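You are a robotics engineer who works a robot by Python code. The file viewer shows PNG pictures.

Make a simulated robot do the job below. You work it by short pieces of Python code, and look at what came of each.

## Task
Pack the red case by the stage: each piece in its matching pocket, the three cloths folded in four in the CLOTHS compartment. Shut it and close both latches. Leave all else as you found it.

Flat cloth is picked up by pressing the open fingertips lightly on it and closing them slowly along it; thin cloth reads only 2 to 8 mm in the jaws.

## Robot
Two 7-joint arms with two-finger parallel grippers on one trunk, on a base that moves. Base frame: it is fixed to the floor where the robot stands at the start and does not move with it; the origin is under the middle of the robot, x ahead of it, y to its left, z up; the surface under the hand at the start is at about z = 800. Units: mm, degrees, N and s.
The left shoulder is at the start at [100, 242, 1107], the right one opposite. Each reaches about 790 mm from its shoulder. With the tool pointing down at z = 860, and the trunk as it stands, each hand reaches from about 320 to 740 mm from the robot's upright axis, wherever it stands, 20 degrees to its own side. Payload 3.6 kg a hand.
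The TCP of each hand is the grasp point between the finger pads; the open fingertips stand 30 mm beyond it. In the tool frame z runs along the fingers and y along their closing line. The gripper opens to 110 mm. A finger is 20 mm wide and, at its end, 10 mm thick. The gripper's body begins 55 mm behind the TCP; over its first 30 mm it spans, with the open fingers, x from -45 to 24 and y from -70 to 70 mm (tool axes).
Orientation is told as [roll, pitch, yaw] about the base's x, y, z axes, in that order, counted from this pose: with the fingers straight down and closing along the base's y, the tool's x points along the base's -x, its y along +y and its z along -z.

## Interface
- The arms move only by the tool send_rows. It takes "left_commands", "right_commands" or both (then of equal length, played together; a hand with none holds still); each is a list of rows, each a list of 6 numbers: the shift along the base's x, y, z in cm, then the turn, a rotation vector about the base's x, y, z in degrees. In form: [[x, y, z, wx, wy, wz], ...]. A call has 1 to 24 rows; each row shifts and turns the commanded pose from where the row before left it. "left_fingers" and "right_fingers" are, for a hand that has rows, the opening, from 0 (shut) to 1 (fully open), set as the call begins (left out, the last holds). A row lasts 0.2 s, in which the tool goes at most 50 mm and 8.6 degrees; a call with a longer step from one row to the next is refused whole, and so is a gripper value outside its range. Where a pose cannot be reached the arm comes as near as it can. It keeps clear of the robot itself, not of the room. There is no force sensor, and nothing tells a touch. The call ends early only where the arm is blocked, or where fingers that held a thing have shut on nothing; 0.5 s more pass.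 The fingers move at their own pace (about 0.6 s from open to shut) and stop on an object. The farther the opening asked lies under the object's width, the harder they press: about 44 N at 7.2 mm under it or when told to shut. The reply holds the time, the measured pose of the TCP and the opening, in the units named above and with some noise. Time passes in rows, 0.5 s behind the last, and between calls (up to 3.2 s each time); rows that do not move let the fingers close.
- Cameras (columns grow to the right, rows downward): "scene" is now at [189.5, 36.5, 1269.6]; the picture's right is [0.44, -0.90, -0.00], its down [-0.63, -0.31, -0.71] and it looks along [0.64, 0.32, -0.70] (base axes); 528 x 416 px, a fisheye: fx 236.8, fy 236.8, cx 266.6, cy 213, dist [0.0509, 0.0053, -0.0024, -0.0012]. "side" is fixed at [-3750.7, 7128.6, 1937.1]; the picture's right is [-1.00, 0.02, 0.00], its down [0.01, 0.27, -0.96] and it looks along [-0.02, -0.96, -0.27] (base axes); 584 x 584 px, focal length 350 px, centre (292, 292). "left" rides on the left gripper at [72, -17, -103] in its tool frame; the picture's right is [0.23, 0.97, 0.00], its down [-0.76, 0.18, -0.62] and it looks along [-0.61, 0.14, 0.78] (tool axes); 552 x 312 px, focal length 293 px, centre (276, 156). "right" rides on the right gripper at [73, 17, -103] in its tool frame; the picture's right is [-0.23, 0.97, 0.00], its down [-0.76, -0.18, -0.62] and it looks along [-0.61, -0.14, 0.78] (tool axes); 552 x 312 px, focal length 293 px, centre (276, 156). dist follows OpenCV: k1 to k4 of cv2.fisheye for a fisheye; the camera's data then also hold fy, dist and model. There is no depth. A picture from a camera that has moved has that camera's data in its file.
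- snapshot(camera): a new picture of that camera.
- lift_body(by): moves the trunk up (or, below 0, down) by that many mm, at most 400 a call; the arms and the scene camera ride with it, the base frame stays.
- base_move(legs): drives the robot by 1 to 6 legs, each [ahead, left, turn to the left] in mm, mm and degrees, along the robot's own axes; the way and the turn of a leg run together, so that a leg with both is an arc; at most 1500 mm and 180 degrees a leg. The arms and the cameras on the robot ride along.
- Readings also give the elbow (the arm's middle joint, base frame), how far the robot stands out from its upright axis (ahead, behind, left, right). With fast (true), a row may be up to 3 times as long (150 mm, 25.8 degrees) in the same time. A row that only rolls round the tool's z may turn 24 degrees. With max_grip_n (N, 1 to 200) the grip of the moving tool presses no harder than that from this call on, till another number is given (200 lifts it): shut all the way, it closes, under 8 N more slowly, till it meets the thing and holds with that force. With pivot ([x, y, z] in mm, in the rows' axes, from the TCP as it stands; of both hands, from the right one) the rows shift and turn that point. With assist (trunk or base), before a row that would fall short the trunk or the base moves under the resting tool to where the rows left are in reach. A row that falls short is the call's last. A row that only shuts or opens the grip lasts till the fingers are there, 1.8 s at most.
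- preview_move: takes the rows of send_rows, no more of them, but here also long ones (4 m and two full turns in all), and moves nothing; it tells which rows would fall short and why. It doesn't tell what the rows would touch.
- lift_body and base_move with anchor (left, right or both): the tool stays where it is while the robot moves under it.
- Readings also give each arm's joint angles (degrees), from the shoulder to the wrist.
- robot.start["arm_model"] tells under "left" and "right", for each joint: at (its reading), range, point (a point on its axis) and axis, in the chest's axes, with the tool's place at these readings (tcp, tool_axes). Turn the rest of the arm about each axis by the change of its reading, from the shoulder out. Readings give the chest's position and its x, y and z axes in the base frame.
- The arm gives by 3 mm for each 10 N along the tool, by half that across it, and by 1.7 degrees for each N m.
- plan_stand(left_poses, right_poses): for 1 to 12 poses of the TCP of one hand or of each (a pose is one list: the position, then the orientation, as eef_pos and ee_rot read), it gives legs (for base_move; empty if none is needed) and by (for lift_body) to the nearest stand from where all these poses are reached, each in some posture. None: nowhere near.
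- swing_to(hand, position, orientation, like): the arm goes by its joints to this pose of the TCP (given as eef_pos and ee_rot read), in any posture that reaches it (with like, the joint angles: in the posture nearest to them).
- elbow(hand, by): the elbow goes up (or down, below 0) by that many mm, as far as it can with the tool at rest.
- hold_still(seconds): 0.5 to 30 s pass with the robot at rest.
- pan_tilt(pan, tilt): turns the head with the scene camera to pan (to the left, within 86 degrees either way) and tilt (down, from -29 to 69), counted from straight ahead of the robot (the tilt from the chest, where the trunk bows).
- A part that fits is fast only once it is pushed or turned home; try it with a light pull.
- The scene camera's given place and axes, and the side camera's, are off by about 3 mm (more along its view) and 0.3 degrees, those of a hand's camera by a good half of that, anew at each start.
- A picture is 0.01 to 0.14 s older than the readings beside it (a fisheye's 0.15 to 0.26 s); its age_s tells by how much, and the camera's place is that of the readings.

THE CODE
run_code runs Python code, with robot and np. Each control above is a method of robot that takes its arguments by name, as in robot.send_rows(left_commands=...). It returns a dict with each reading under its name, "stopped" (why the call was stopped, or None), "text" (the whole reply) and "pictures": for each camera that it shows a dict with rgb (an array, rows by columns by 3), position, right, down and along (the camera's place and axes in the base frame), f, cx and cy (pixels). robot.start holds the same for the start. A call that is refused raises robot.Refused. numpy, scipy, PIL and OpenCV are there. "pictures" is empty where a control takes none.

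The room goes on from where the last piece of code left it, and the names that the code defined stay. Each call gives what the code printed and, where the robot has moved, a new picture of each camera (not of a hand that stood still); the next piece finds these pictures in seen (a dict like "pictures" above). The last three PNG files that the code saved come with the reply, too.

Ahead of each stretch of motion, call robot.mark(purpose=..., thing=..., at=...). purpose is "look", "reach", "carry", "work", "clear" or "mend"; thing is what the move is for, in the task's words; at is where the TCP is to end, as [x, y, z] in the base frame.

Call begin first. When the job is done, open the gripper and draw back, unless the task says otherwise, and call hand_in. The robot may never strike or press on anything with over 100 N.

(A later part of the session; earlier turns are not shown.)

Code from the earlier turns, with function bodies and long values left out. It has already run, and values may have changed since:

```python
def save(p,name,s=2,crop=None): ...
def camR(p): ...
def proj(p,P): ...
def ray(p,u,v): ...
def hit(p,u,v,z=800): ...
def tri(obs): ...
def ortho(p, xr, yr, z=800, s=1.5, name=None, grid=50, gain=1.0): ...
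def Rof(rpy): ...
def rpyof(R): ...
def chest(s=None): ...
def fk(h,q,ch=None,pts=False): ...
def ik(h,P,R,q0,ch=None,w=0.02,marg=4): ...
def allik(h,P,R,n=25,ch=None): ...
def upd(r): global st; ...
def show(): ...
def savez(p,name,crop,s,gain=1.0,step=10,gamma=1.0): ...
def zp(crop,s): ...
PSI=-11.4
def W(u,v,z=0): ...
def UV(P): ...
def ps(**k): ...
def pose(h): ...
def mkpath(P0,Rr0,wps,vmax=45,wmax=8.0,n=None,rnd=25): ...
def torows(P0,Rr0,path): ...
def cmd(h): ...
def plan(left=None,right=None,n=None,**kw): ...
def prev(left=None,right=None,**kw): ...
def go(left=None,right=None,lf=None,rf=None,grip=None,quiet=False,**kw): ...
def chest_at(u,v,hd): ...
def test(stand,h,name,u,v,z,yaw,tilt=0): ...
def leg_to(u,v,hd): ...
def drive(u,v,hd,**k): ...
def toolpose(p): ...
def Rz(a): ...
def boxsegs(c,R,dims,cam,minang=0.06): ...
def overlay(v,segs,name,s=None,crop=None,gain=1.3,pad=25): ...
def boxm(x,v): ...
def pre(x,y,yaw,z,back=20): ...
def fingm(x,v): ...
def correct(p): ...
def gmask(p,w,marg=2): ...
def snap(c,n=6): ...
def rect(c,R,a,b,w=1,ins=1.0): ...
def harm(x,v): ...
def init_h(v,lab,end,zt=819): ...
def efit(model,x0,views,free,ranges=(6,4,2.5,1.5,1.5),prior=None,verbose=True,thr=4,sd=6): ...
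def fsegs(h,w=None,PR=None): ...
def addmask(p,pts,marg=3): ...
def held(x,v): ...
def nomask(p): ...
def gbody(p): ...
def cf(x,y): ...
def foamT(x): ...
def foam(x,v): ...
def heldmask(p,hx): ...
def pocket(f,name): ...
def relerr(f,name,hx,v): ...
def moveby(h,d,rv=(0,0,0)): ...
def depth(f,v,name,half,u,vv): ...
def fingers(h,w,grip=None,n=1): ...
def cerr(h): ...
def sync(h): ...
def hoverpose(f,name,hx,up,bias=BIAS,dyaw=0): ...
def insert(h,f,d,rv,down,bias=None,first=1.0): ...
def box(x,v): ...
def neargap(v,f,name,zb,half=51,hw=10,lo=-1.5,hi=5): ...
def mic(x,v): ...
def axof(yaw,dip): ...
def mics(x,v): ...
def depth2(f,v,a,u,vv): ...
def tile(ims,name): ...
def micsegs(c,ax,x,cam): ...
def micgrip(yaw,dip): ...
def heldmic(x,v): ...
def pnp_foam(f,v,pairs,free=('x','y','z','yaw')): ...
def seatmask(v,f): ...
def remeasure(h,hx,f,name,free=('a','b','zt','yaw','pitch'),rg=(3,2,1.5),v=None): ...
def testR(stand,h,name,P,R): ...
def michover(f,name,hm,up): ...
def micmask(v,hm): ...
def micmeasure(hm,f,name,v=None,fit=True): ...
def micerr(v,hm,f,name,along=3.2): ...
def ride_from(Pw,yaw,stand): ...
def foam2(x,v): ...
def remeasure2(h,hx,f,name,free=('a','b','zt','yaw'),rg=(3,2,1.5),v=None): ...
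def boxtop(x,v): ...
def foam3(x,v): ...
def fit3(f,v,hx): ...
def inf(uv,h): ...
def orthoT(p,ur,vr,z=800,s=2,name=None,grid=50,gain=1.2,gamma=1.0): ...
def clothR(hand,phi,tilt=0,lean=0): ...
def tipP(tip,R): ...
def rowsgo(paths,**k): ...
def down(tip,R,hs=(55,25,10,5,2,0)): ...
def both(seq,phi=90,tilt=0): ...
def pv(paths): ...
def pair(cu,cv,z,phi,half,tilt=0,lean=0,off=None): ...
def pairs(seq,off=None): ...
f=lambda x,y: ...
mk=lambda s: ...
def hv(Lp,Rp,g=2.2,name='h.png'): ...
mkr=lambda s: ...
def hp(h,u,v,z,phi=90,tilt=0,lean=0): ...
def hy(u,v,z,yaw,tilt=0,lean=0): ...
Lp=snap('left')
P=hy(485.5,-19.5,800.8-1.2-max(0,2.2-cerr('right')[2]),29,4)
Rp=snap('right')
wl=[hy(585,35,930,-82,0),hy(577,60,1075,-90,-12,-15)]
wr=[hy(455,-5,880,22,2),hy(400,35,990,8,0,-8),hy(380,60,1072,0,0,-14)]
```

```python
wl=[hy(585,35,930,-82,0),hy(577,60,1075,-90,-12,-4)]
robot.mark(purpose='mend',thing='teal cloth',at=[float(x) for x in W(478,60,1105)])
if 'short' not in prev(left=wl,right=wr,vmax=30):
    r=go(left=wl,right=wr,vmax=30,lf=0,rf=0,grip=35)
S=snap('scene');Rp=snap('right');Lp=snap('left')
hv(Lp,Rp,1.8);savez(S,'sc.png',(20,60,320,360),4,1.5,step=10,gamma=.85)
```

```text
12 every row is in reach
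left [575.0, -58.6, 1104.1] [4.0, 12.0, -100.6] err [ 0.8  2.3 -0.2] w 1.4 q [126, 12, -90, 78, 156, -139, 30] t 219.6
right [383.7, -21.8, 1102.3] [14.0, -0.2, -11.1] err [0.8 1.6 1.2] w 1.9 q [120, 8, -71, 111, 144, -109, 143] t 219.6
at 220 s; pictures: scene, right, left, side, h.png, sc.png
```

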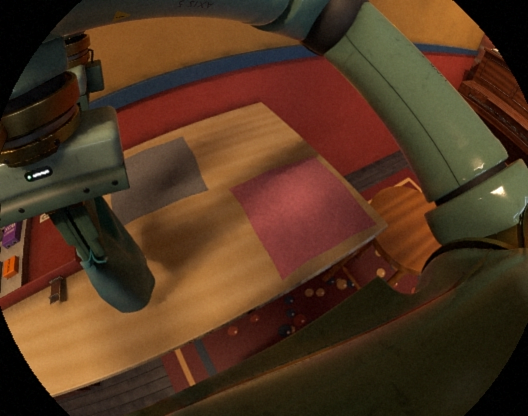

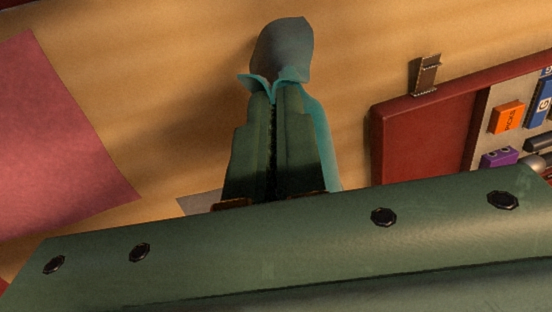

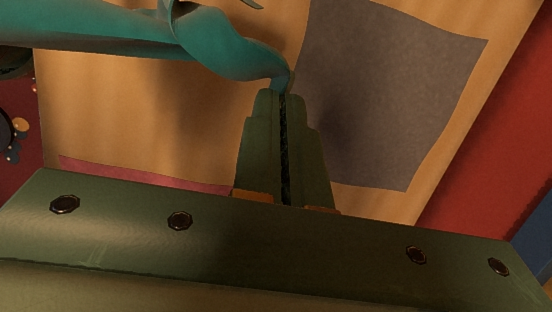

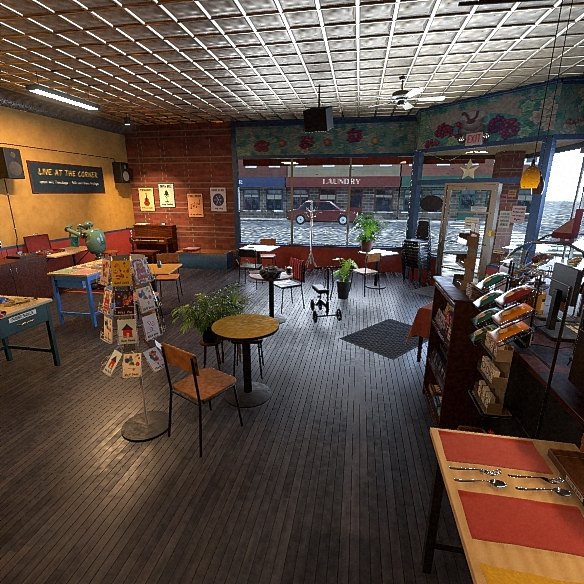

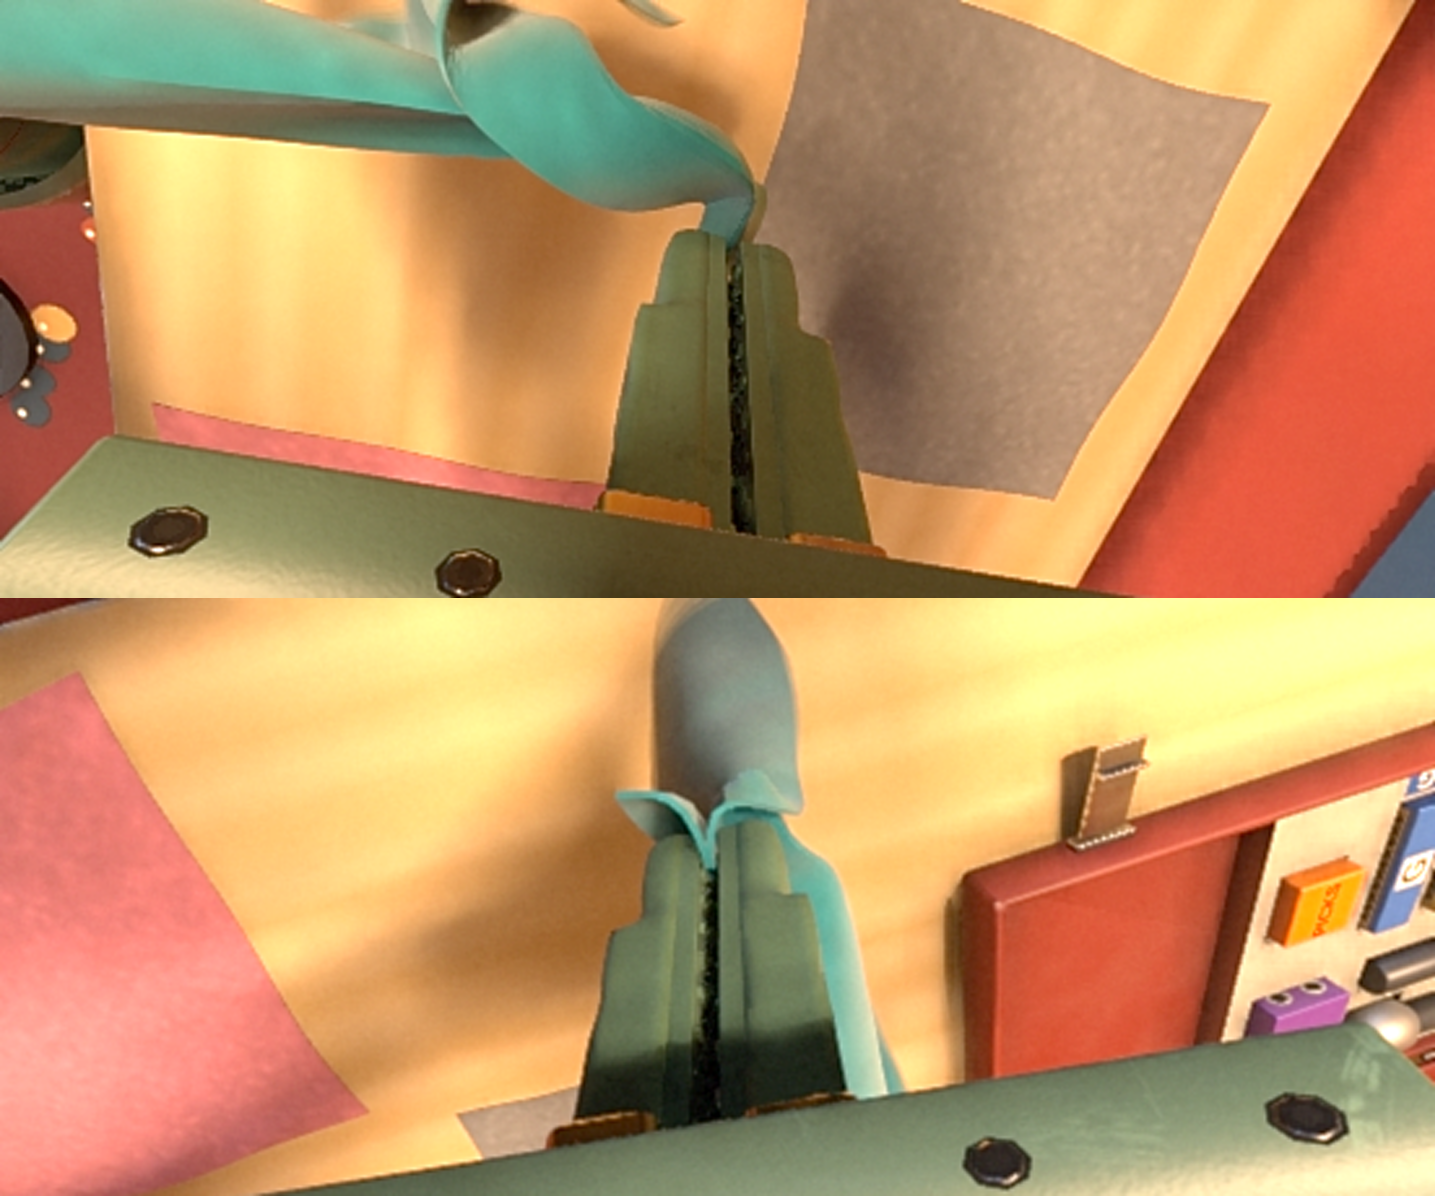

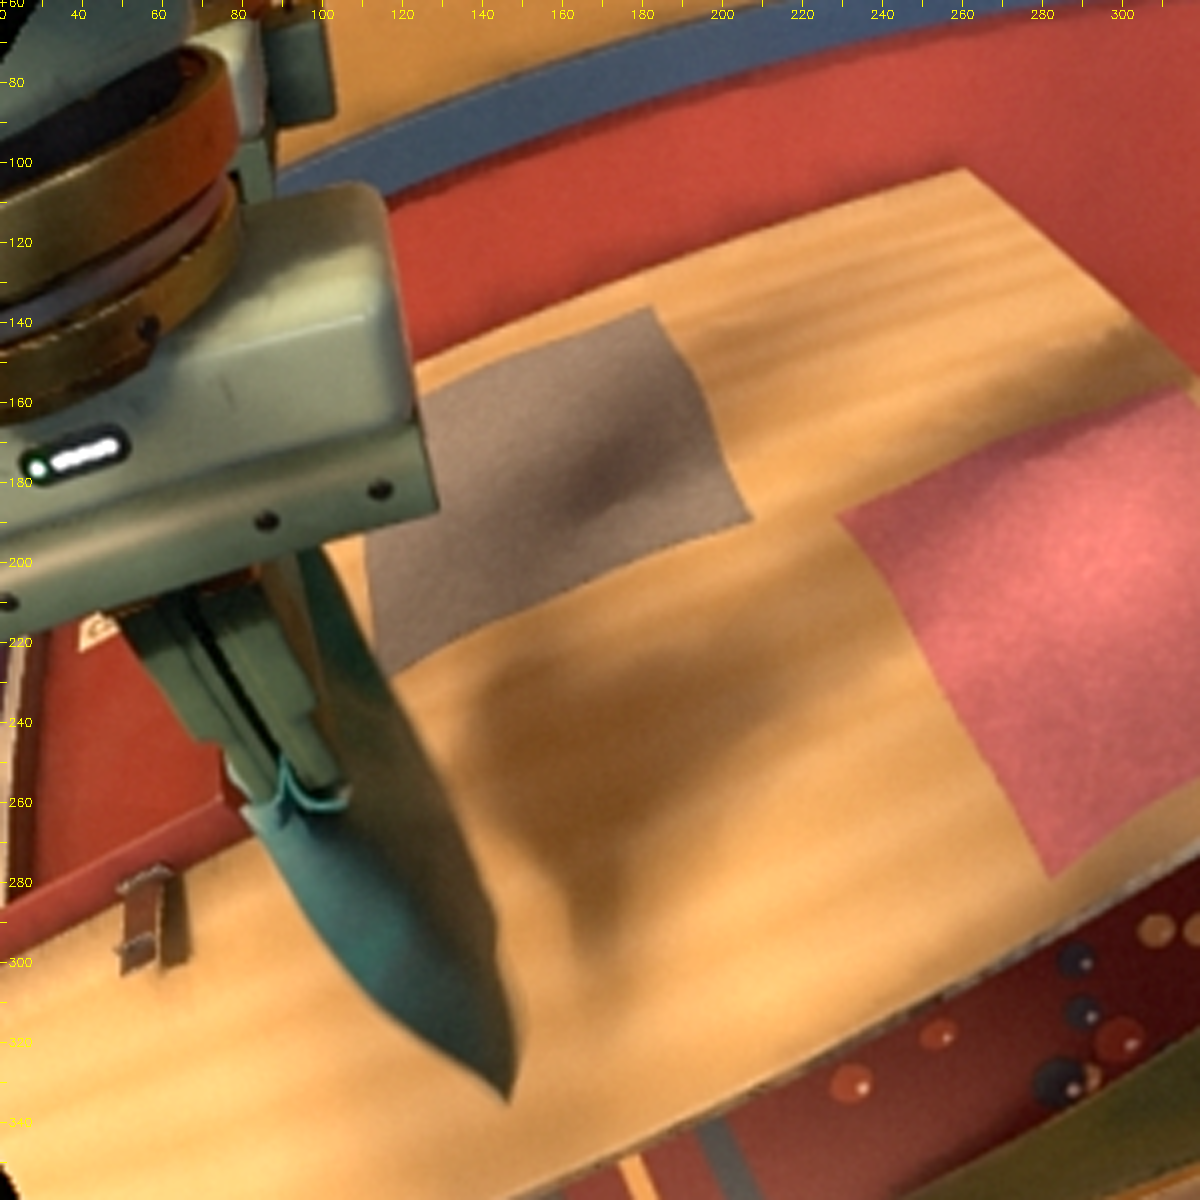

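```python
wl=[hy(581,60,1075,-135,-8,3),hy(584,60,1075,-185,-3,10)]
wr=[hy(377,60,1072,0,0,-14)]
if 'short' not in prev(left=wl,right=wr):
    r=go(left=wl,right=wr)
S=snap('scene');Rp=snap('right');Lp=snap('left')
hv(Lp,Rp,1.8);savez(S,'sc.png',(20,60,320,360),4,1.5,step=10,gamma=.85)
```

```text
14 every row is in reach
left [578.1, -59.3, 1104.6] [-9.8, 2.3, 163.1] err [-3.3  1.9  0.1] w 0.0 q [125, 12, -88, 78, 156, -139, -66] t 226.3
right [385.6, -21.7, 1102.9] [14.1, -1.0, -11.8] err [5.6 1.1 1.8] w 1.9 q [120, 8, -71, 111, 143, -108, 143] t 226.3
at 227 s; pictures: scene, left, side, h.png, sc.png
```

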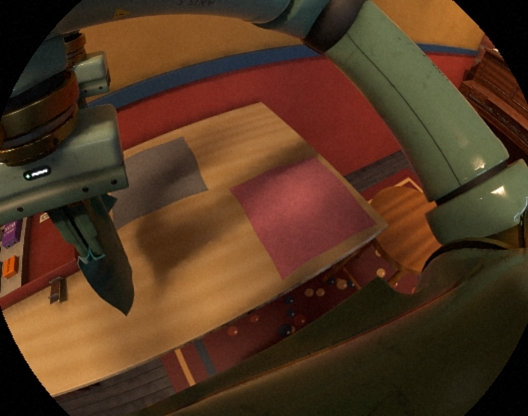

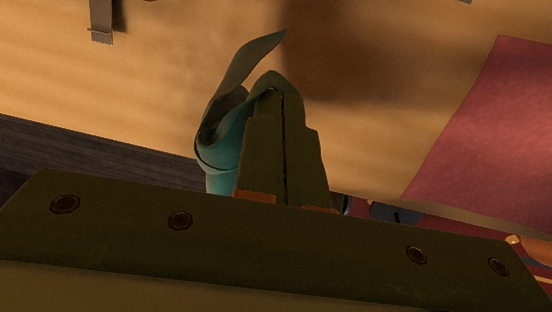

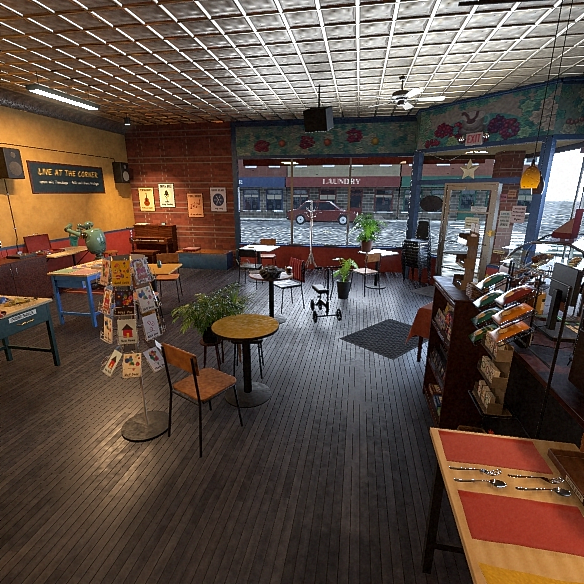

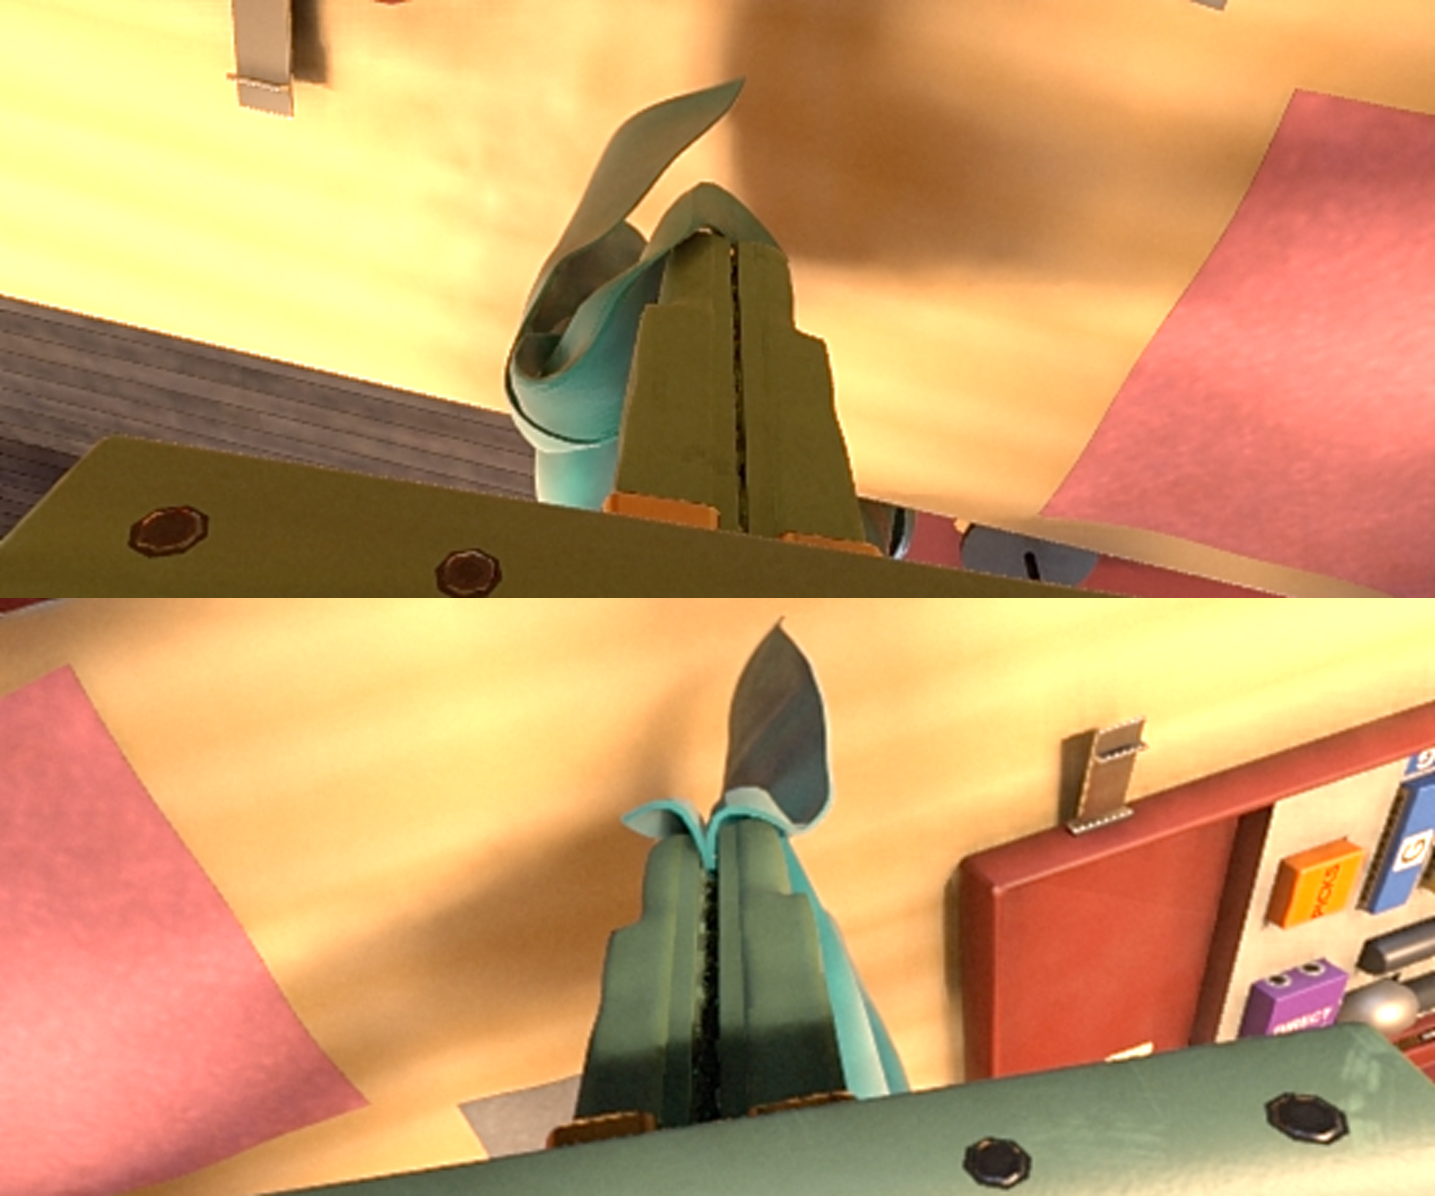

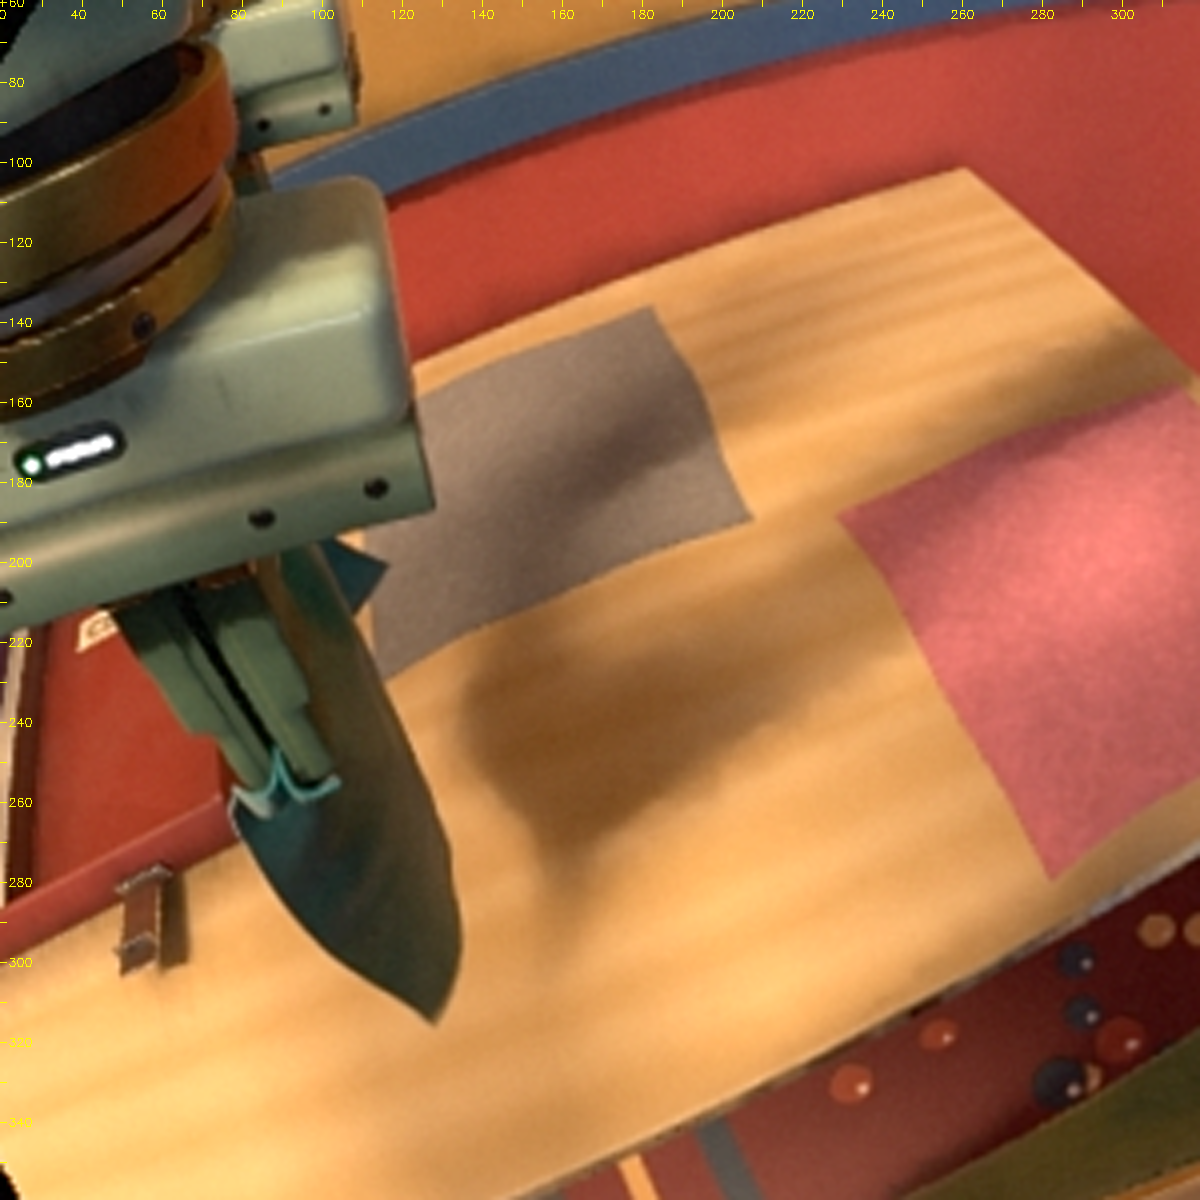

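```python
wl=[hy(577,60,1075,-185,-3,10)];wr=[hy(383,60,1072,0,0,-14)]
r=go(left=wl,right=wr,n=1)
r=drive(42,110,0)
for h in('left','right'):
    P,R=pose(h);print(h,UV(P+30*R[:,2]).round(1))
S=snap('scene');Rp=snap('right');Lp=snap('left')
hv(Lp,Rp,1.8)
```

```text
left [574.2, -57.3, 1104.7] [-10.1, 2.8, 162.9] err [-0.3  2.5  0.2] w 0.0 q [125, 13, -88, 80, 156, -138, -66] t 229.0
right [388.6, -22.9, 1102.0] [14.1, -0.3, -11.5] err [2.7 1.1 0.9] w 1.9 q [120, 8, -72, 110, 144, -109, 142] t 229.0
leg [-5.200e+00  1.189e+02 -1.000e-01] now u,v,hd [ 37.2 112.2] 0.2
left [ 570.4  180.7 1074.9]
right [ 380.1  180.3 1073.2]
at 231 s; pictures: scene, right, left, side, h.png
```

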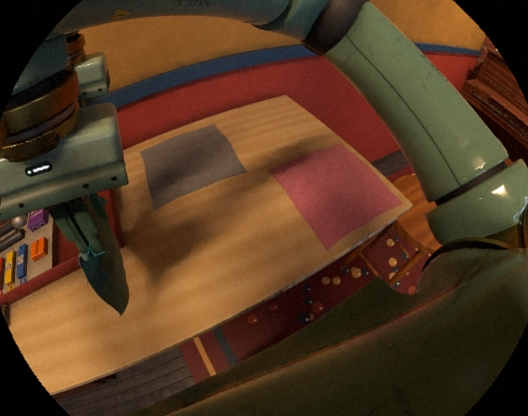

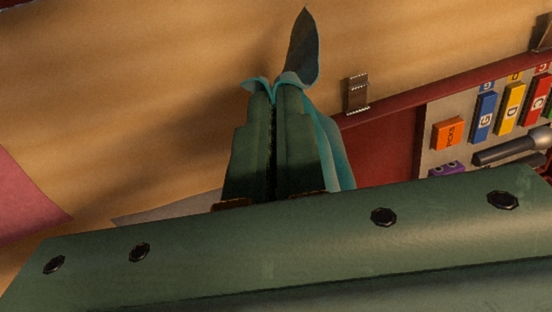

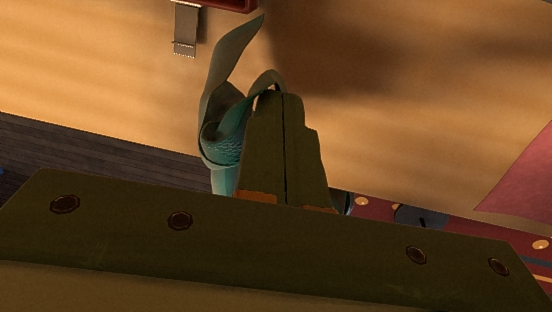

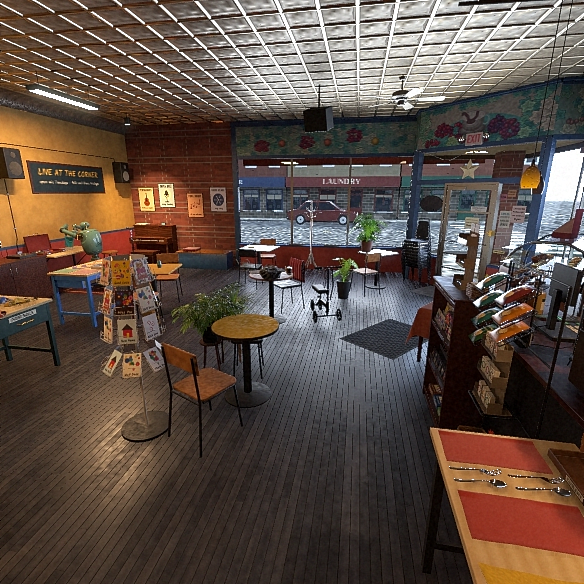

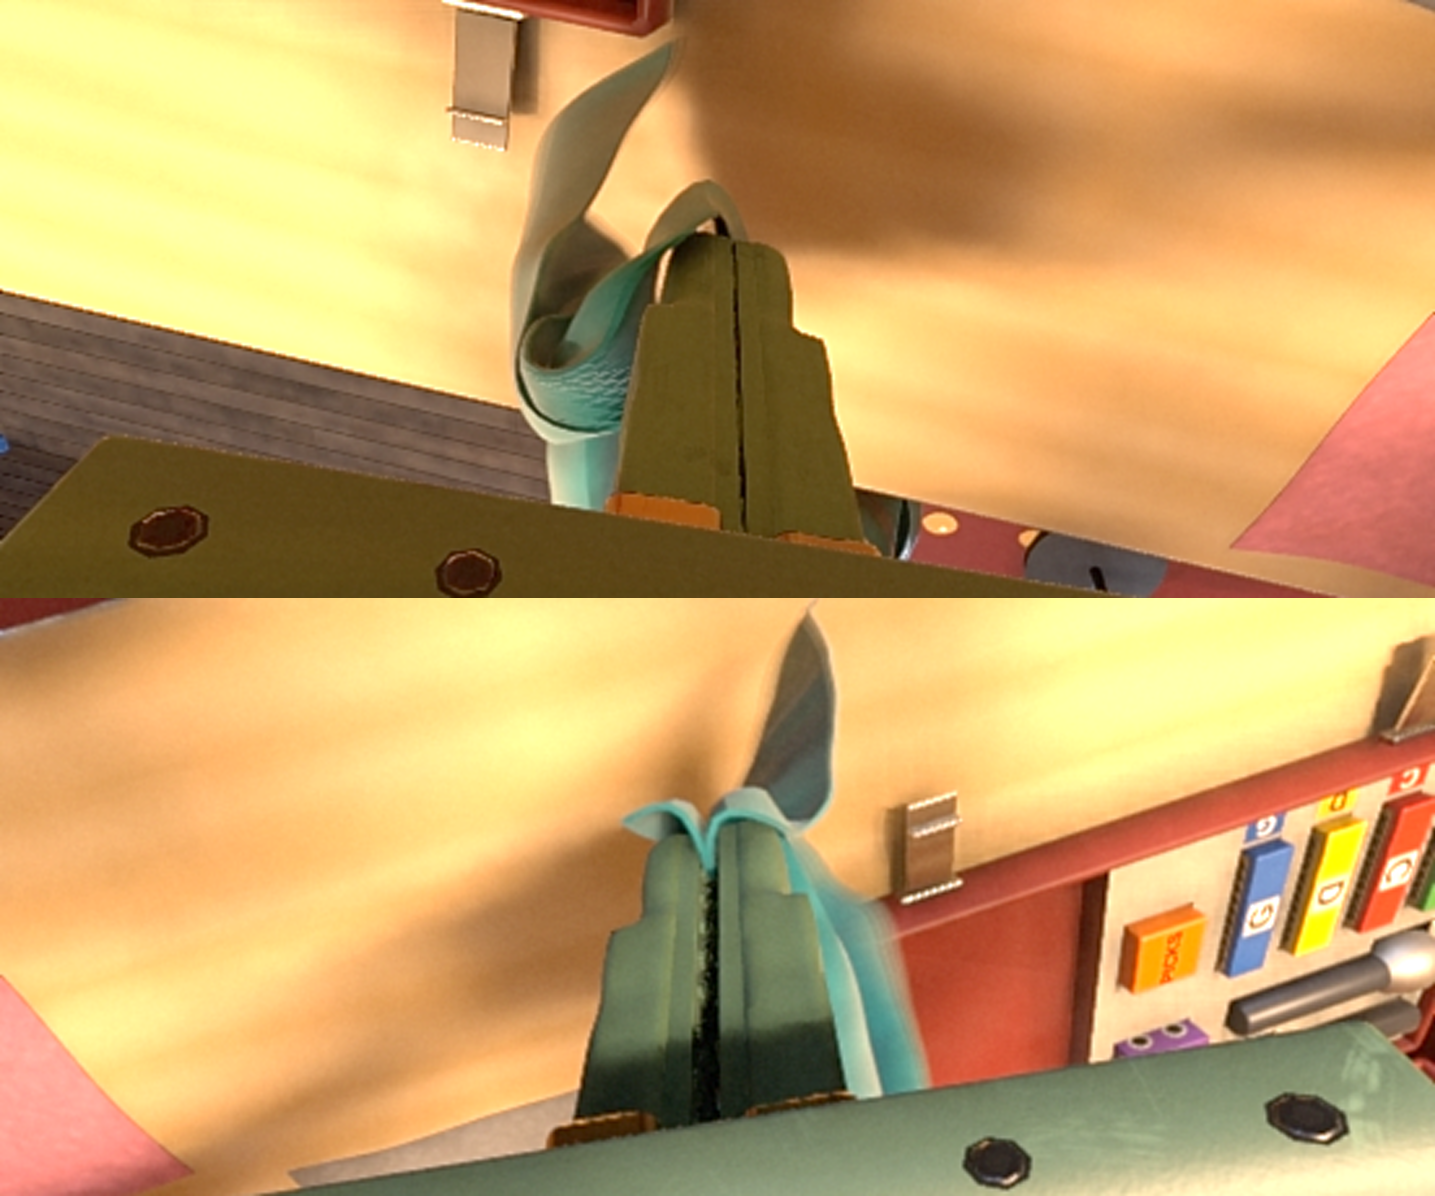

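```python
path=[(196,1066),(204,1052),(194,1032),(166,1008),(130,978),(90,942),(50,904),(12,868),(-22,838),(-46,821),(-58,815)]
n=len(path);pl={'left':[],'right':[]}
for i,(v,z) in enumerate(path):
    t=(i+1)/n
    pl['left'].append(hy(571+9*t,v,z+2,-185,-3+3*t,10-8*t));pl['right'].append(hy(380+9*t,v,z-1,0,-8*t,-14+16*t))
robot.mark(purpose='mend',thing='teal cloth',at=[float(x) for x in W(485,-58,845)])
if pv(pl):
    r=rowsgo(pl)
    S=snap('scene');Rp=snap('right');Lp=snap('left')
    hv(Lp,Rp,1.8);orthoT(S,(320,660),(-140,260),z=803,s=3,grid=20,name='sc.png',gain=1.5)
```

```text
left hand would fall short: row 10, 11 (row 10: joint 2 at its end (1 is at the shoulder); short by 26.0 mm and 1.0 degrees; no clear posture reaches the last pose from here; it does with the base 100.0 mm ahead and 0.0 to the left; it does with the tool turned by [-8.0, -29.0, -1.0] degrees about the base axes; with assist the robot looks for a place from which the rows are in reach)
at 231 s; pictures: scene, side
```

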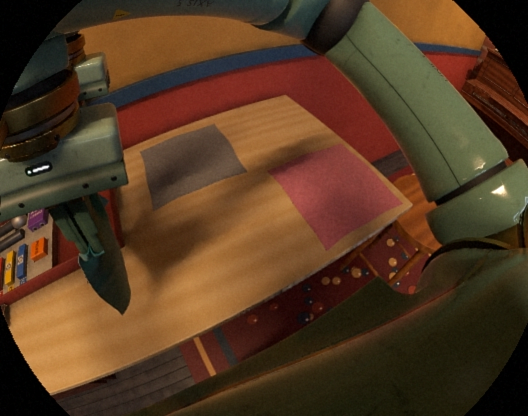

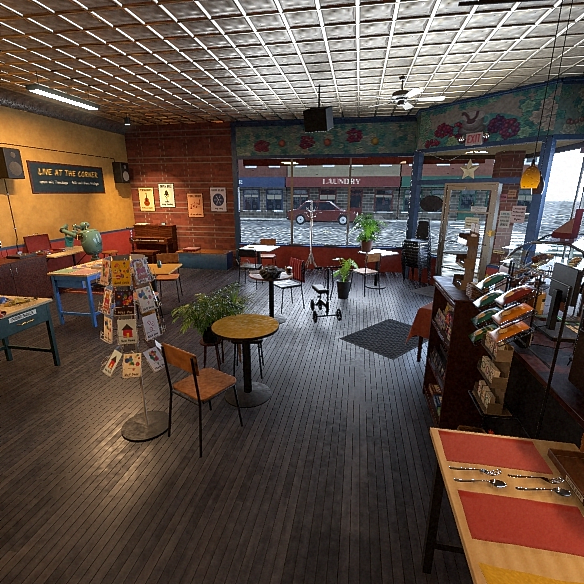

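```python
pl['left']=[hy(571+9*(i+1)/n,v,z+3,-185,-3-2*(i+1)/n,10-28*(i+1)/n) for i,(v,z) in enumerate(path)]
if pv(pl):
    r=rowsgo(pl)
    S=snap('scene');Rp=snap('right');Lp=snap('left')
    hv(Lp,Rp,1.8);orthoT(S,(320,660),(-140,260),z=803,s=3,grid=20,name='sc.png',gain=1.5)
```

```text
every row is in reach
Traceback (most recent call last):
  File "code136", line 3, in <module>
    r=rowsgo(pl)
  File "code89", line 7, in rowsgo
    r=upd(robot.send_rows(**a,**k))
          ~~~~~~~~~~~~~~~^^^^^^^^^
Refused: row 6 steps farther than a row can; nothing moved
at 234 s; pictures: scene, side
```

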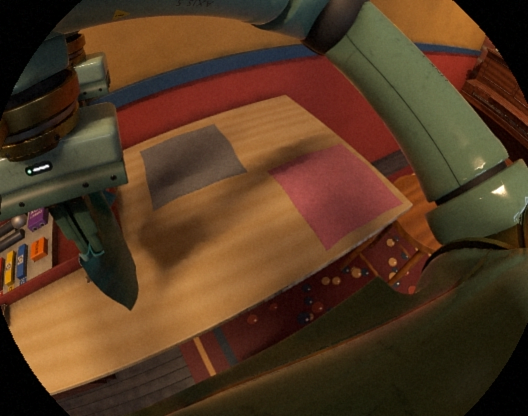

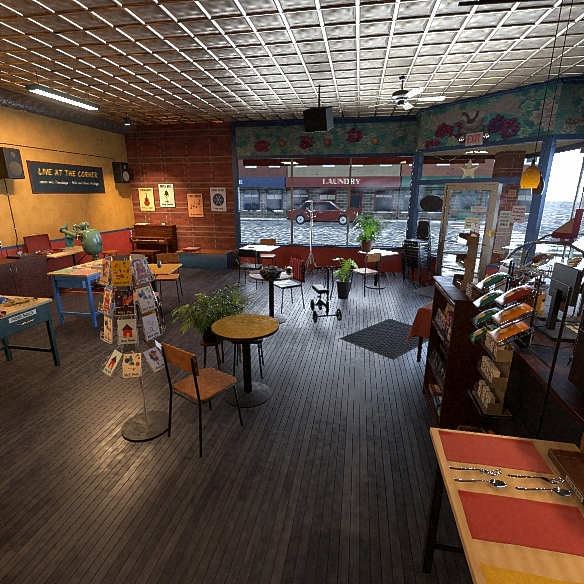

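```python
path=[(194,1067),(204,1053),(196,1034),(172,1013),(142,988),(110,960),(78,930),(46,900),(14,870),(-16,843),(-40,825),(-54,817),(-58,815)]
n=len(path);pl={'left':[],'right':[]}
for i,(v,z) in enumerate(path):
    t=(i+1)/n
    pl['left'].append(hy(571+9*t,v,z+3,-185,-3-2*t,10-28*t));pl['right'].append(hy(380+9*t,v,z-1,0,-8*t,-14+16*t))
if pv(pl):
    r=rowsgo(pl)
    S=snap('scene');Rp=snap('right');Lp=snap('left')
    hv(Lp,Rp,1.8);orthoT(S,(320,660),(-140,260),z=803,s=3,grid=20,name='sc.png',gain=1.5)
```

```text
every row is in reach
left [576.8 -50.9 846.2] err [-1.8 -2.  -0.2] w 0.7 q [82, -12, -74, 58, 94, -92, -91] 238.6
right [393.8 -58.  844.2] err [ 0.4 -1.1  0.5] w 1.9 q [86, 46, -88, 132, 118, -112, 122] 238.6
at 239 s; pictures: scene, right, left, side, h.png, sc.png
```

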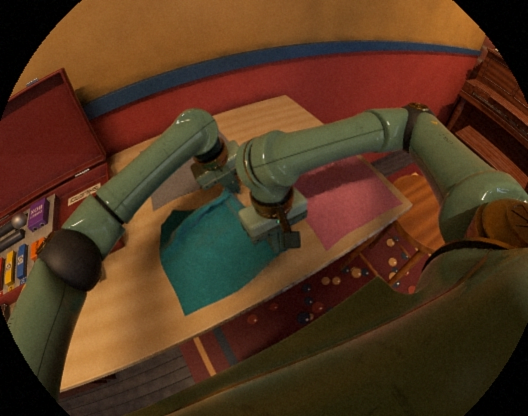

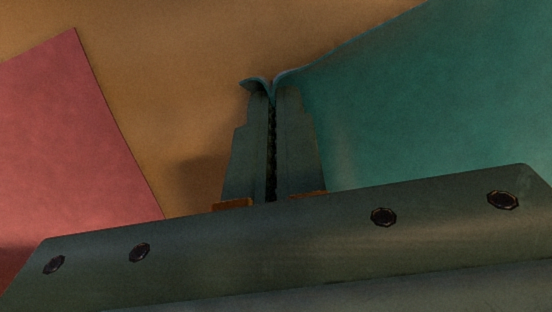

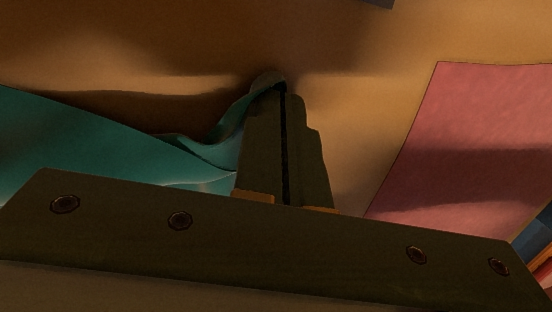

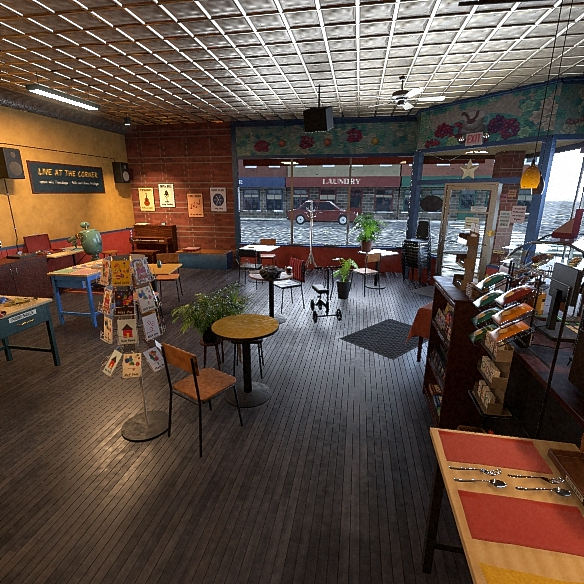

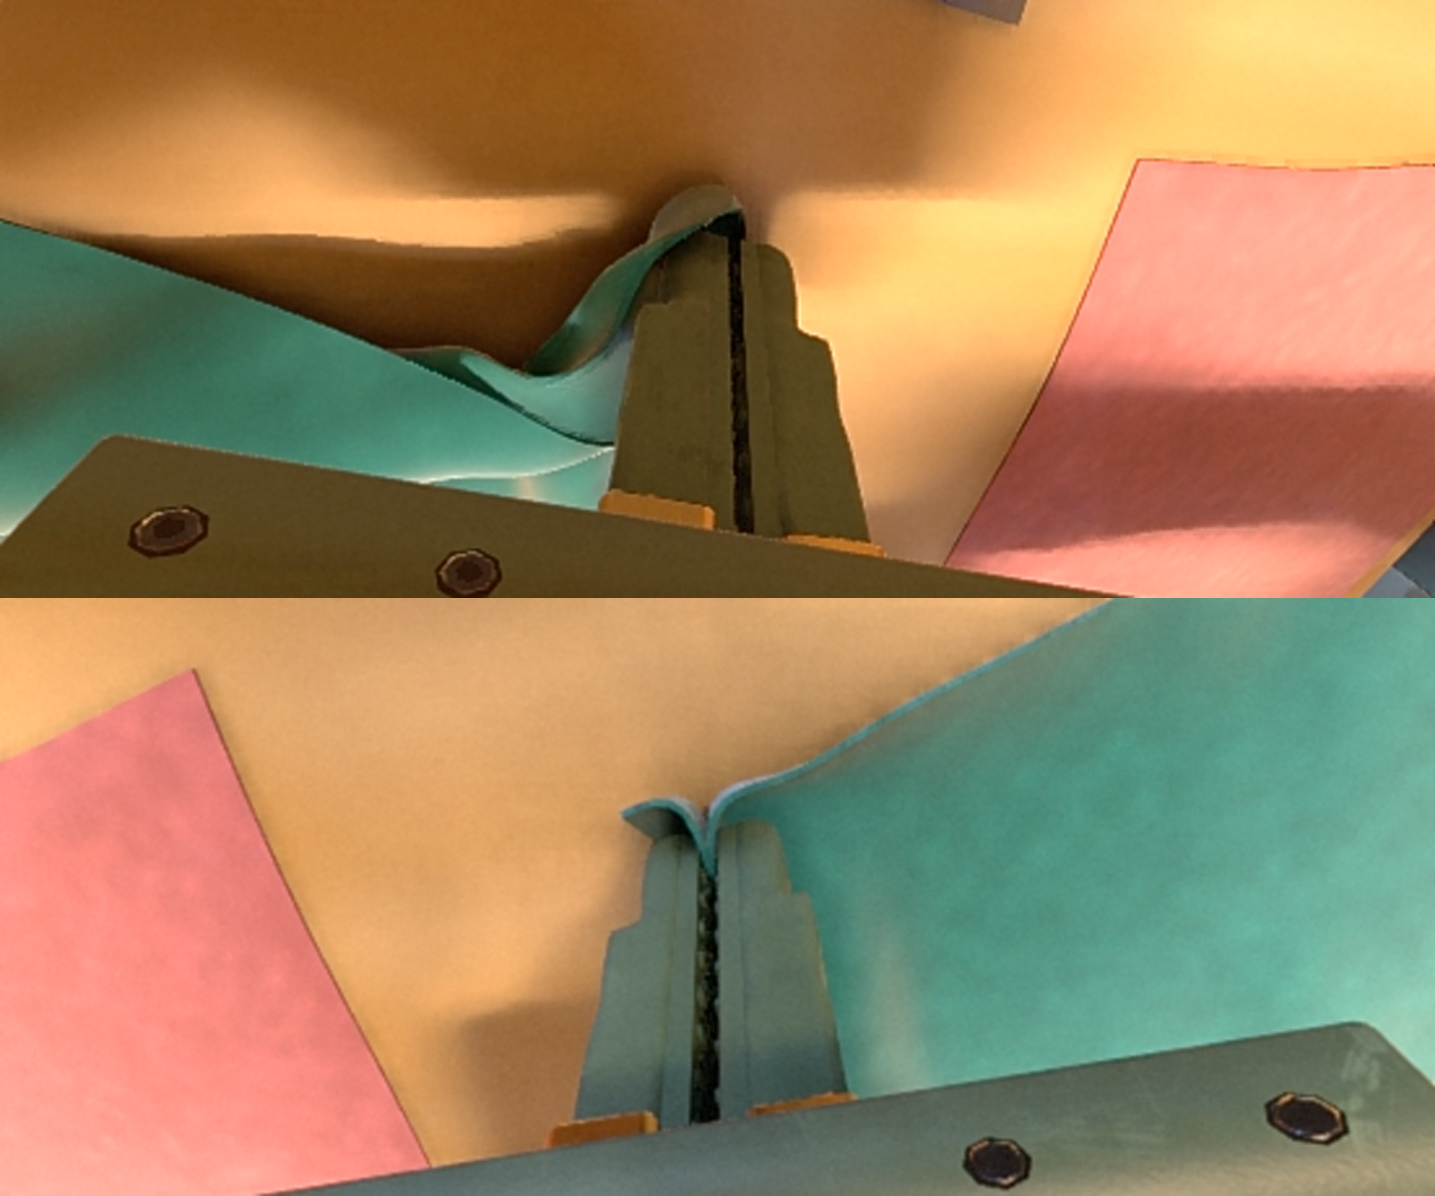

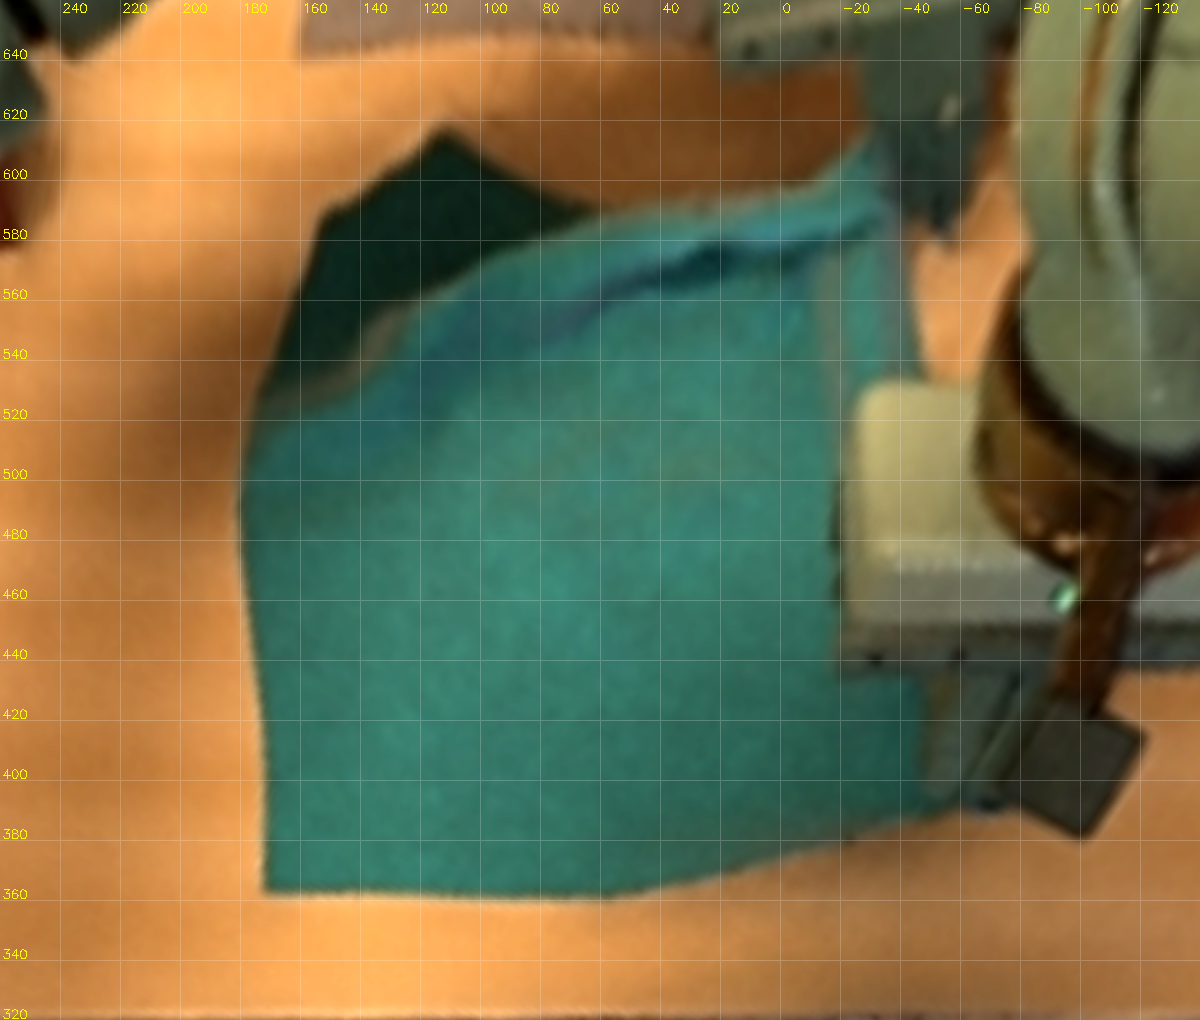

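```python
robot.mark(purpose='mend',thing='teal cloth',at=[float(x) for x in W(585,-20,920)])
pl={'left':[hy(580,v,z,-185,-5,l) for v,z,l in((-58,819,-18),(-58,821,-18),(-58,835,-18),(-50,865,-17),(-35,890,-15),(-28,898,-14))]}
if pv(pl): r=rowsgo(pl,left_fingers=36/110)
S=snap('scene');Rp=snap('right');Lp=snap('left')
hv(Lp,Rp,1.8);orthoT(S,(320,660),(-140,260),z=803,s=3,grid=20,name='sc.png',gain=1.5)
```

```text
every row is in reach
left [578.3 -21.6 927.1] err [ 0.  -1.1  0.1] w 35.7 q [91, -8, -72, 66, 106, -106, -81] 240.2
at 240 s; pictures: scene, left, side, h.png, sc.png
```

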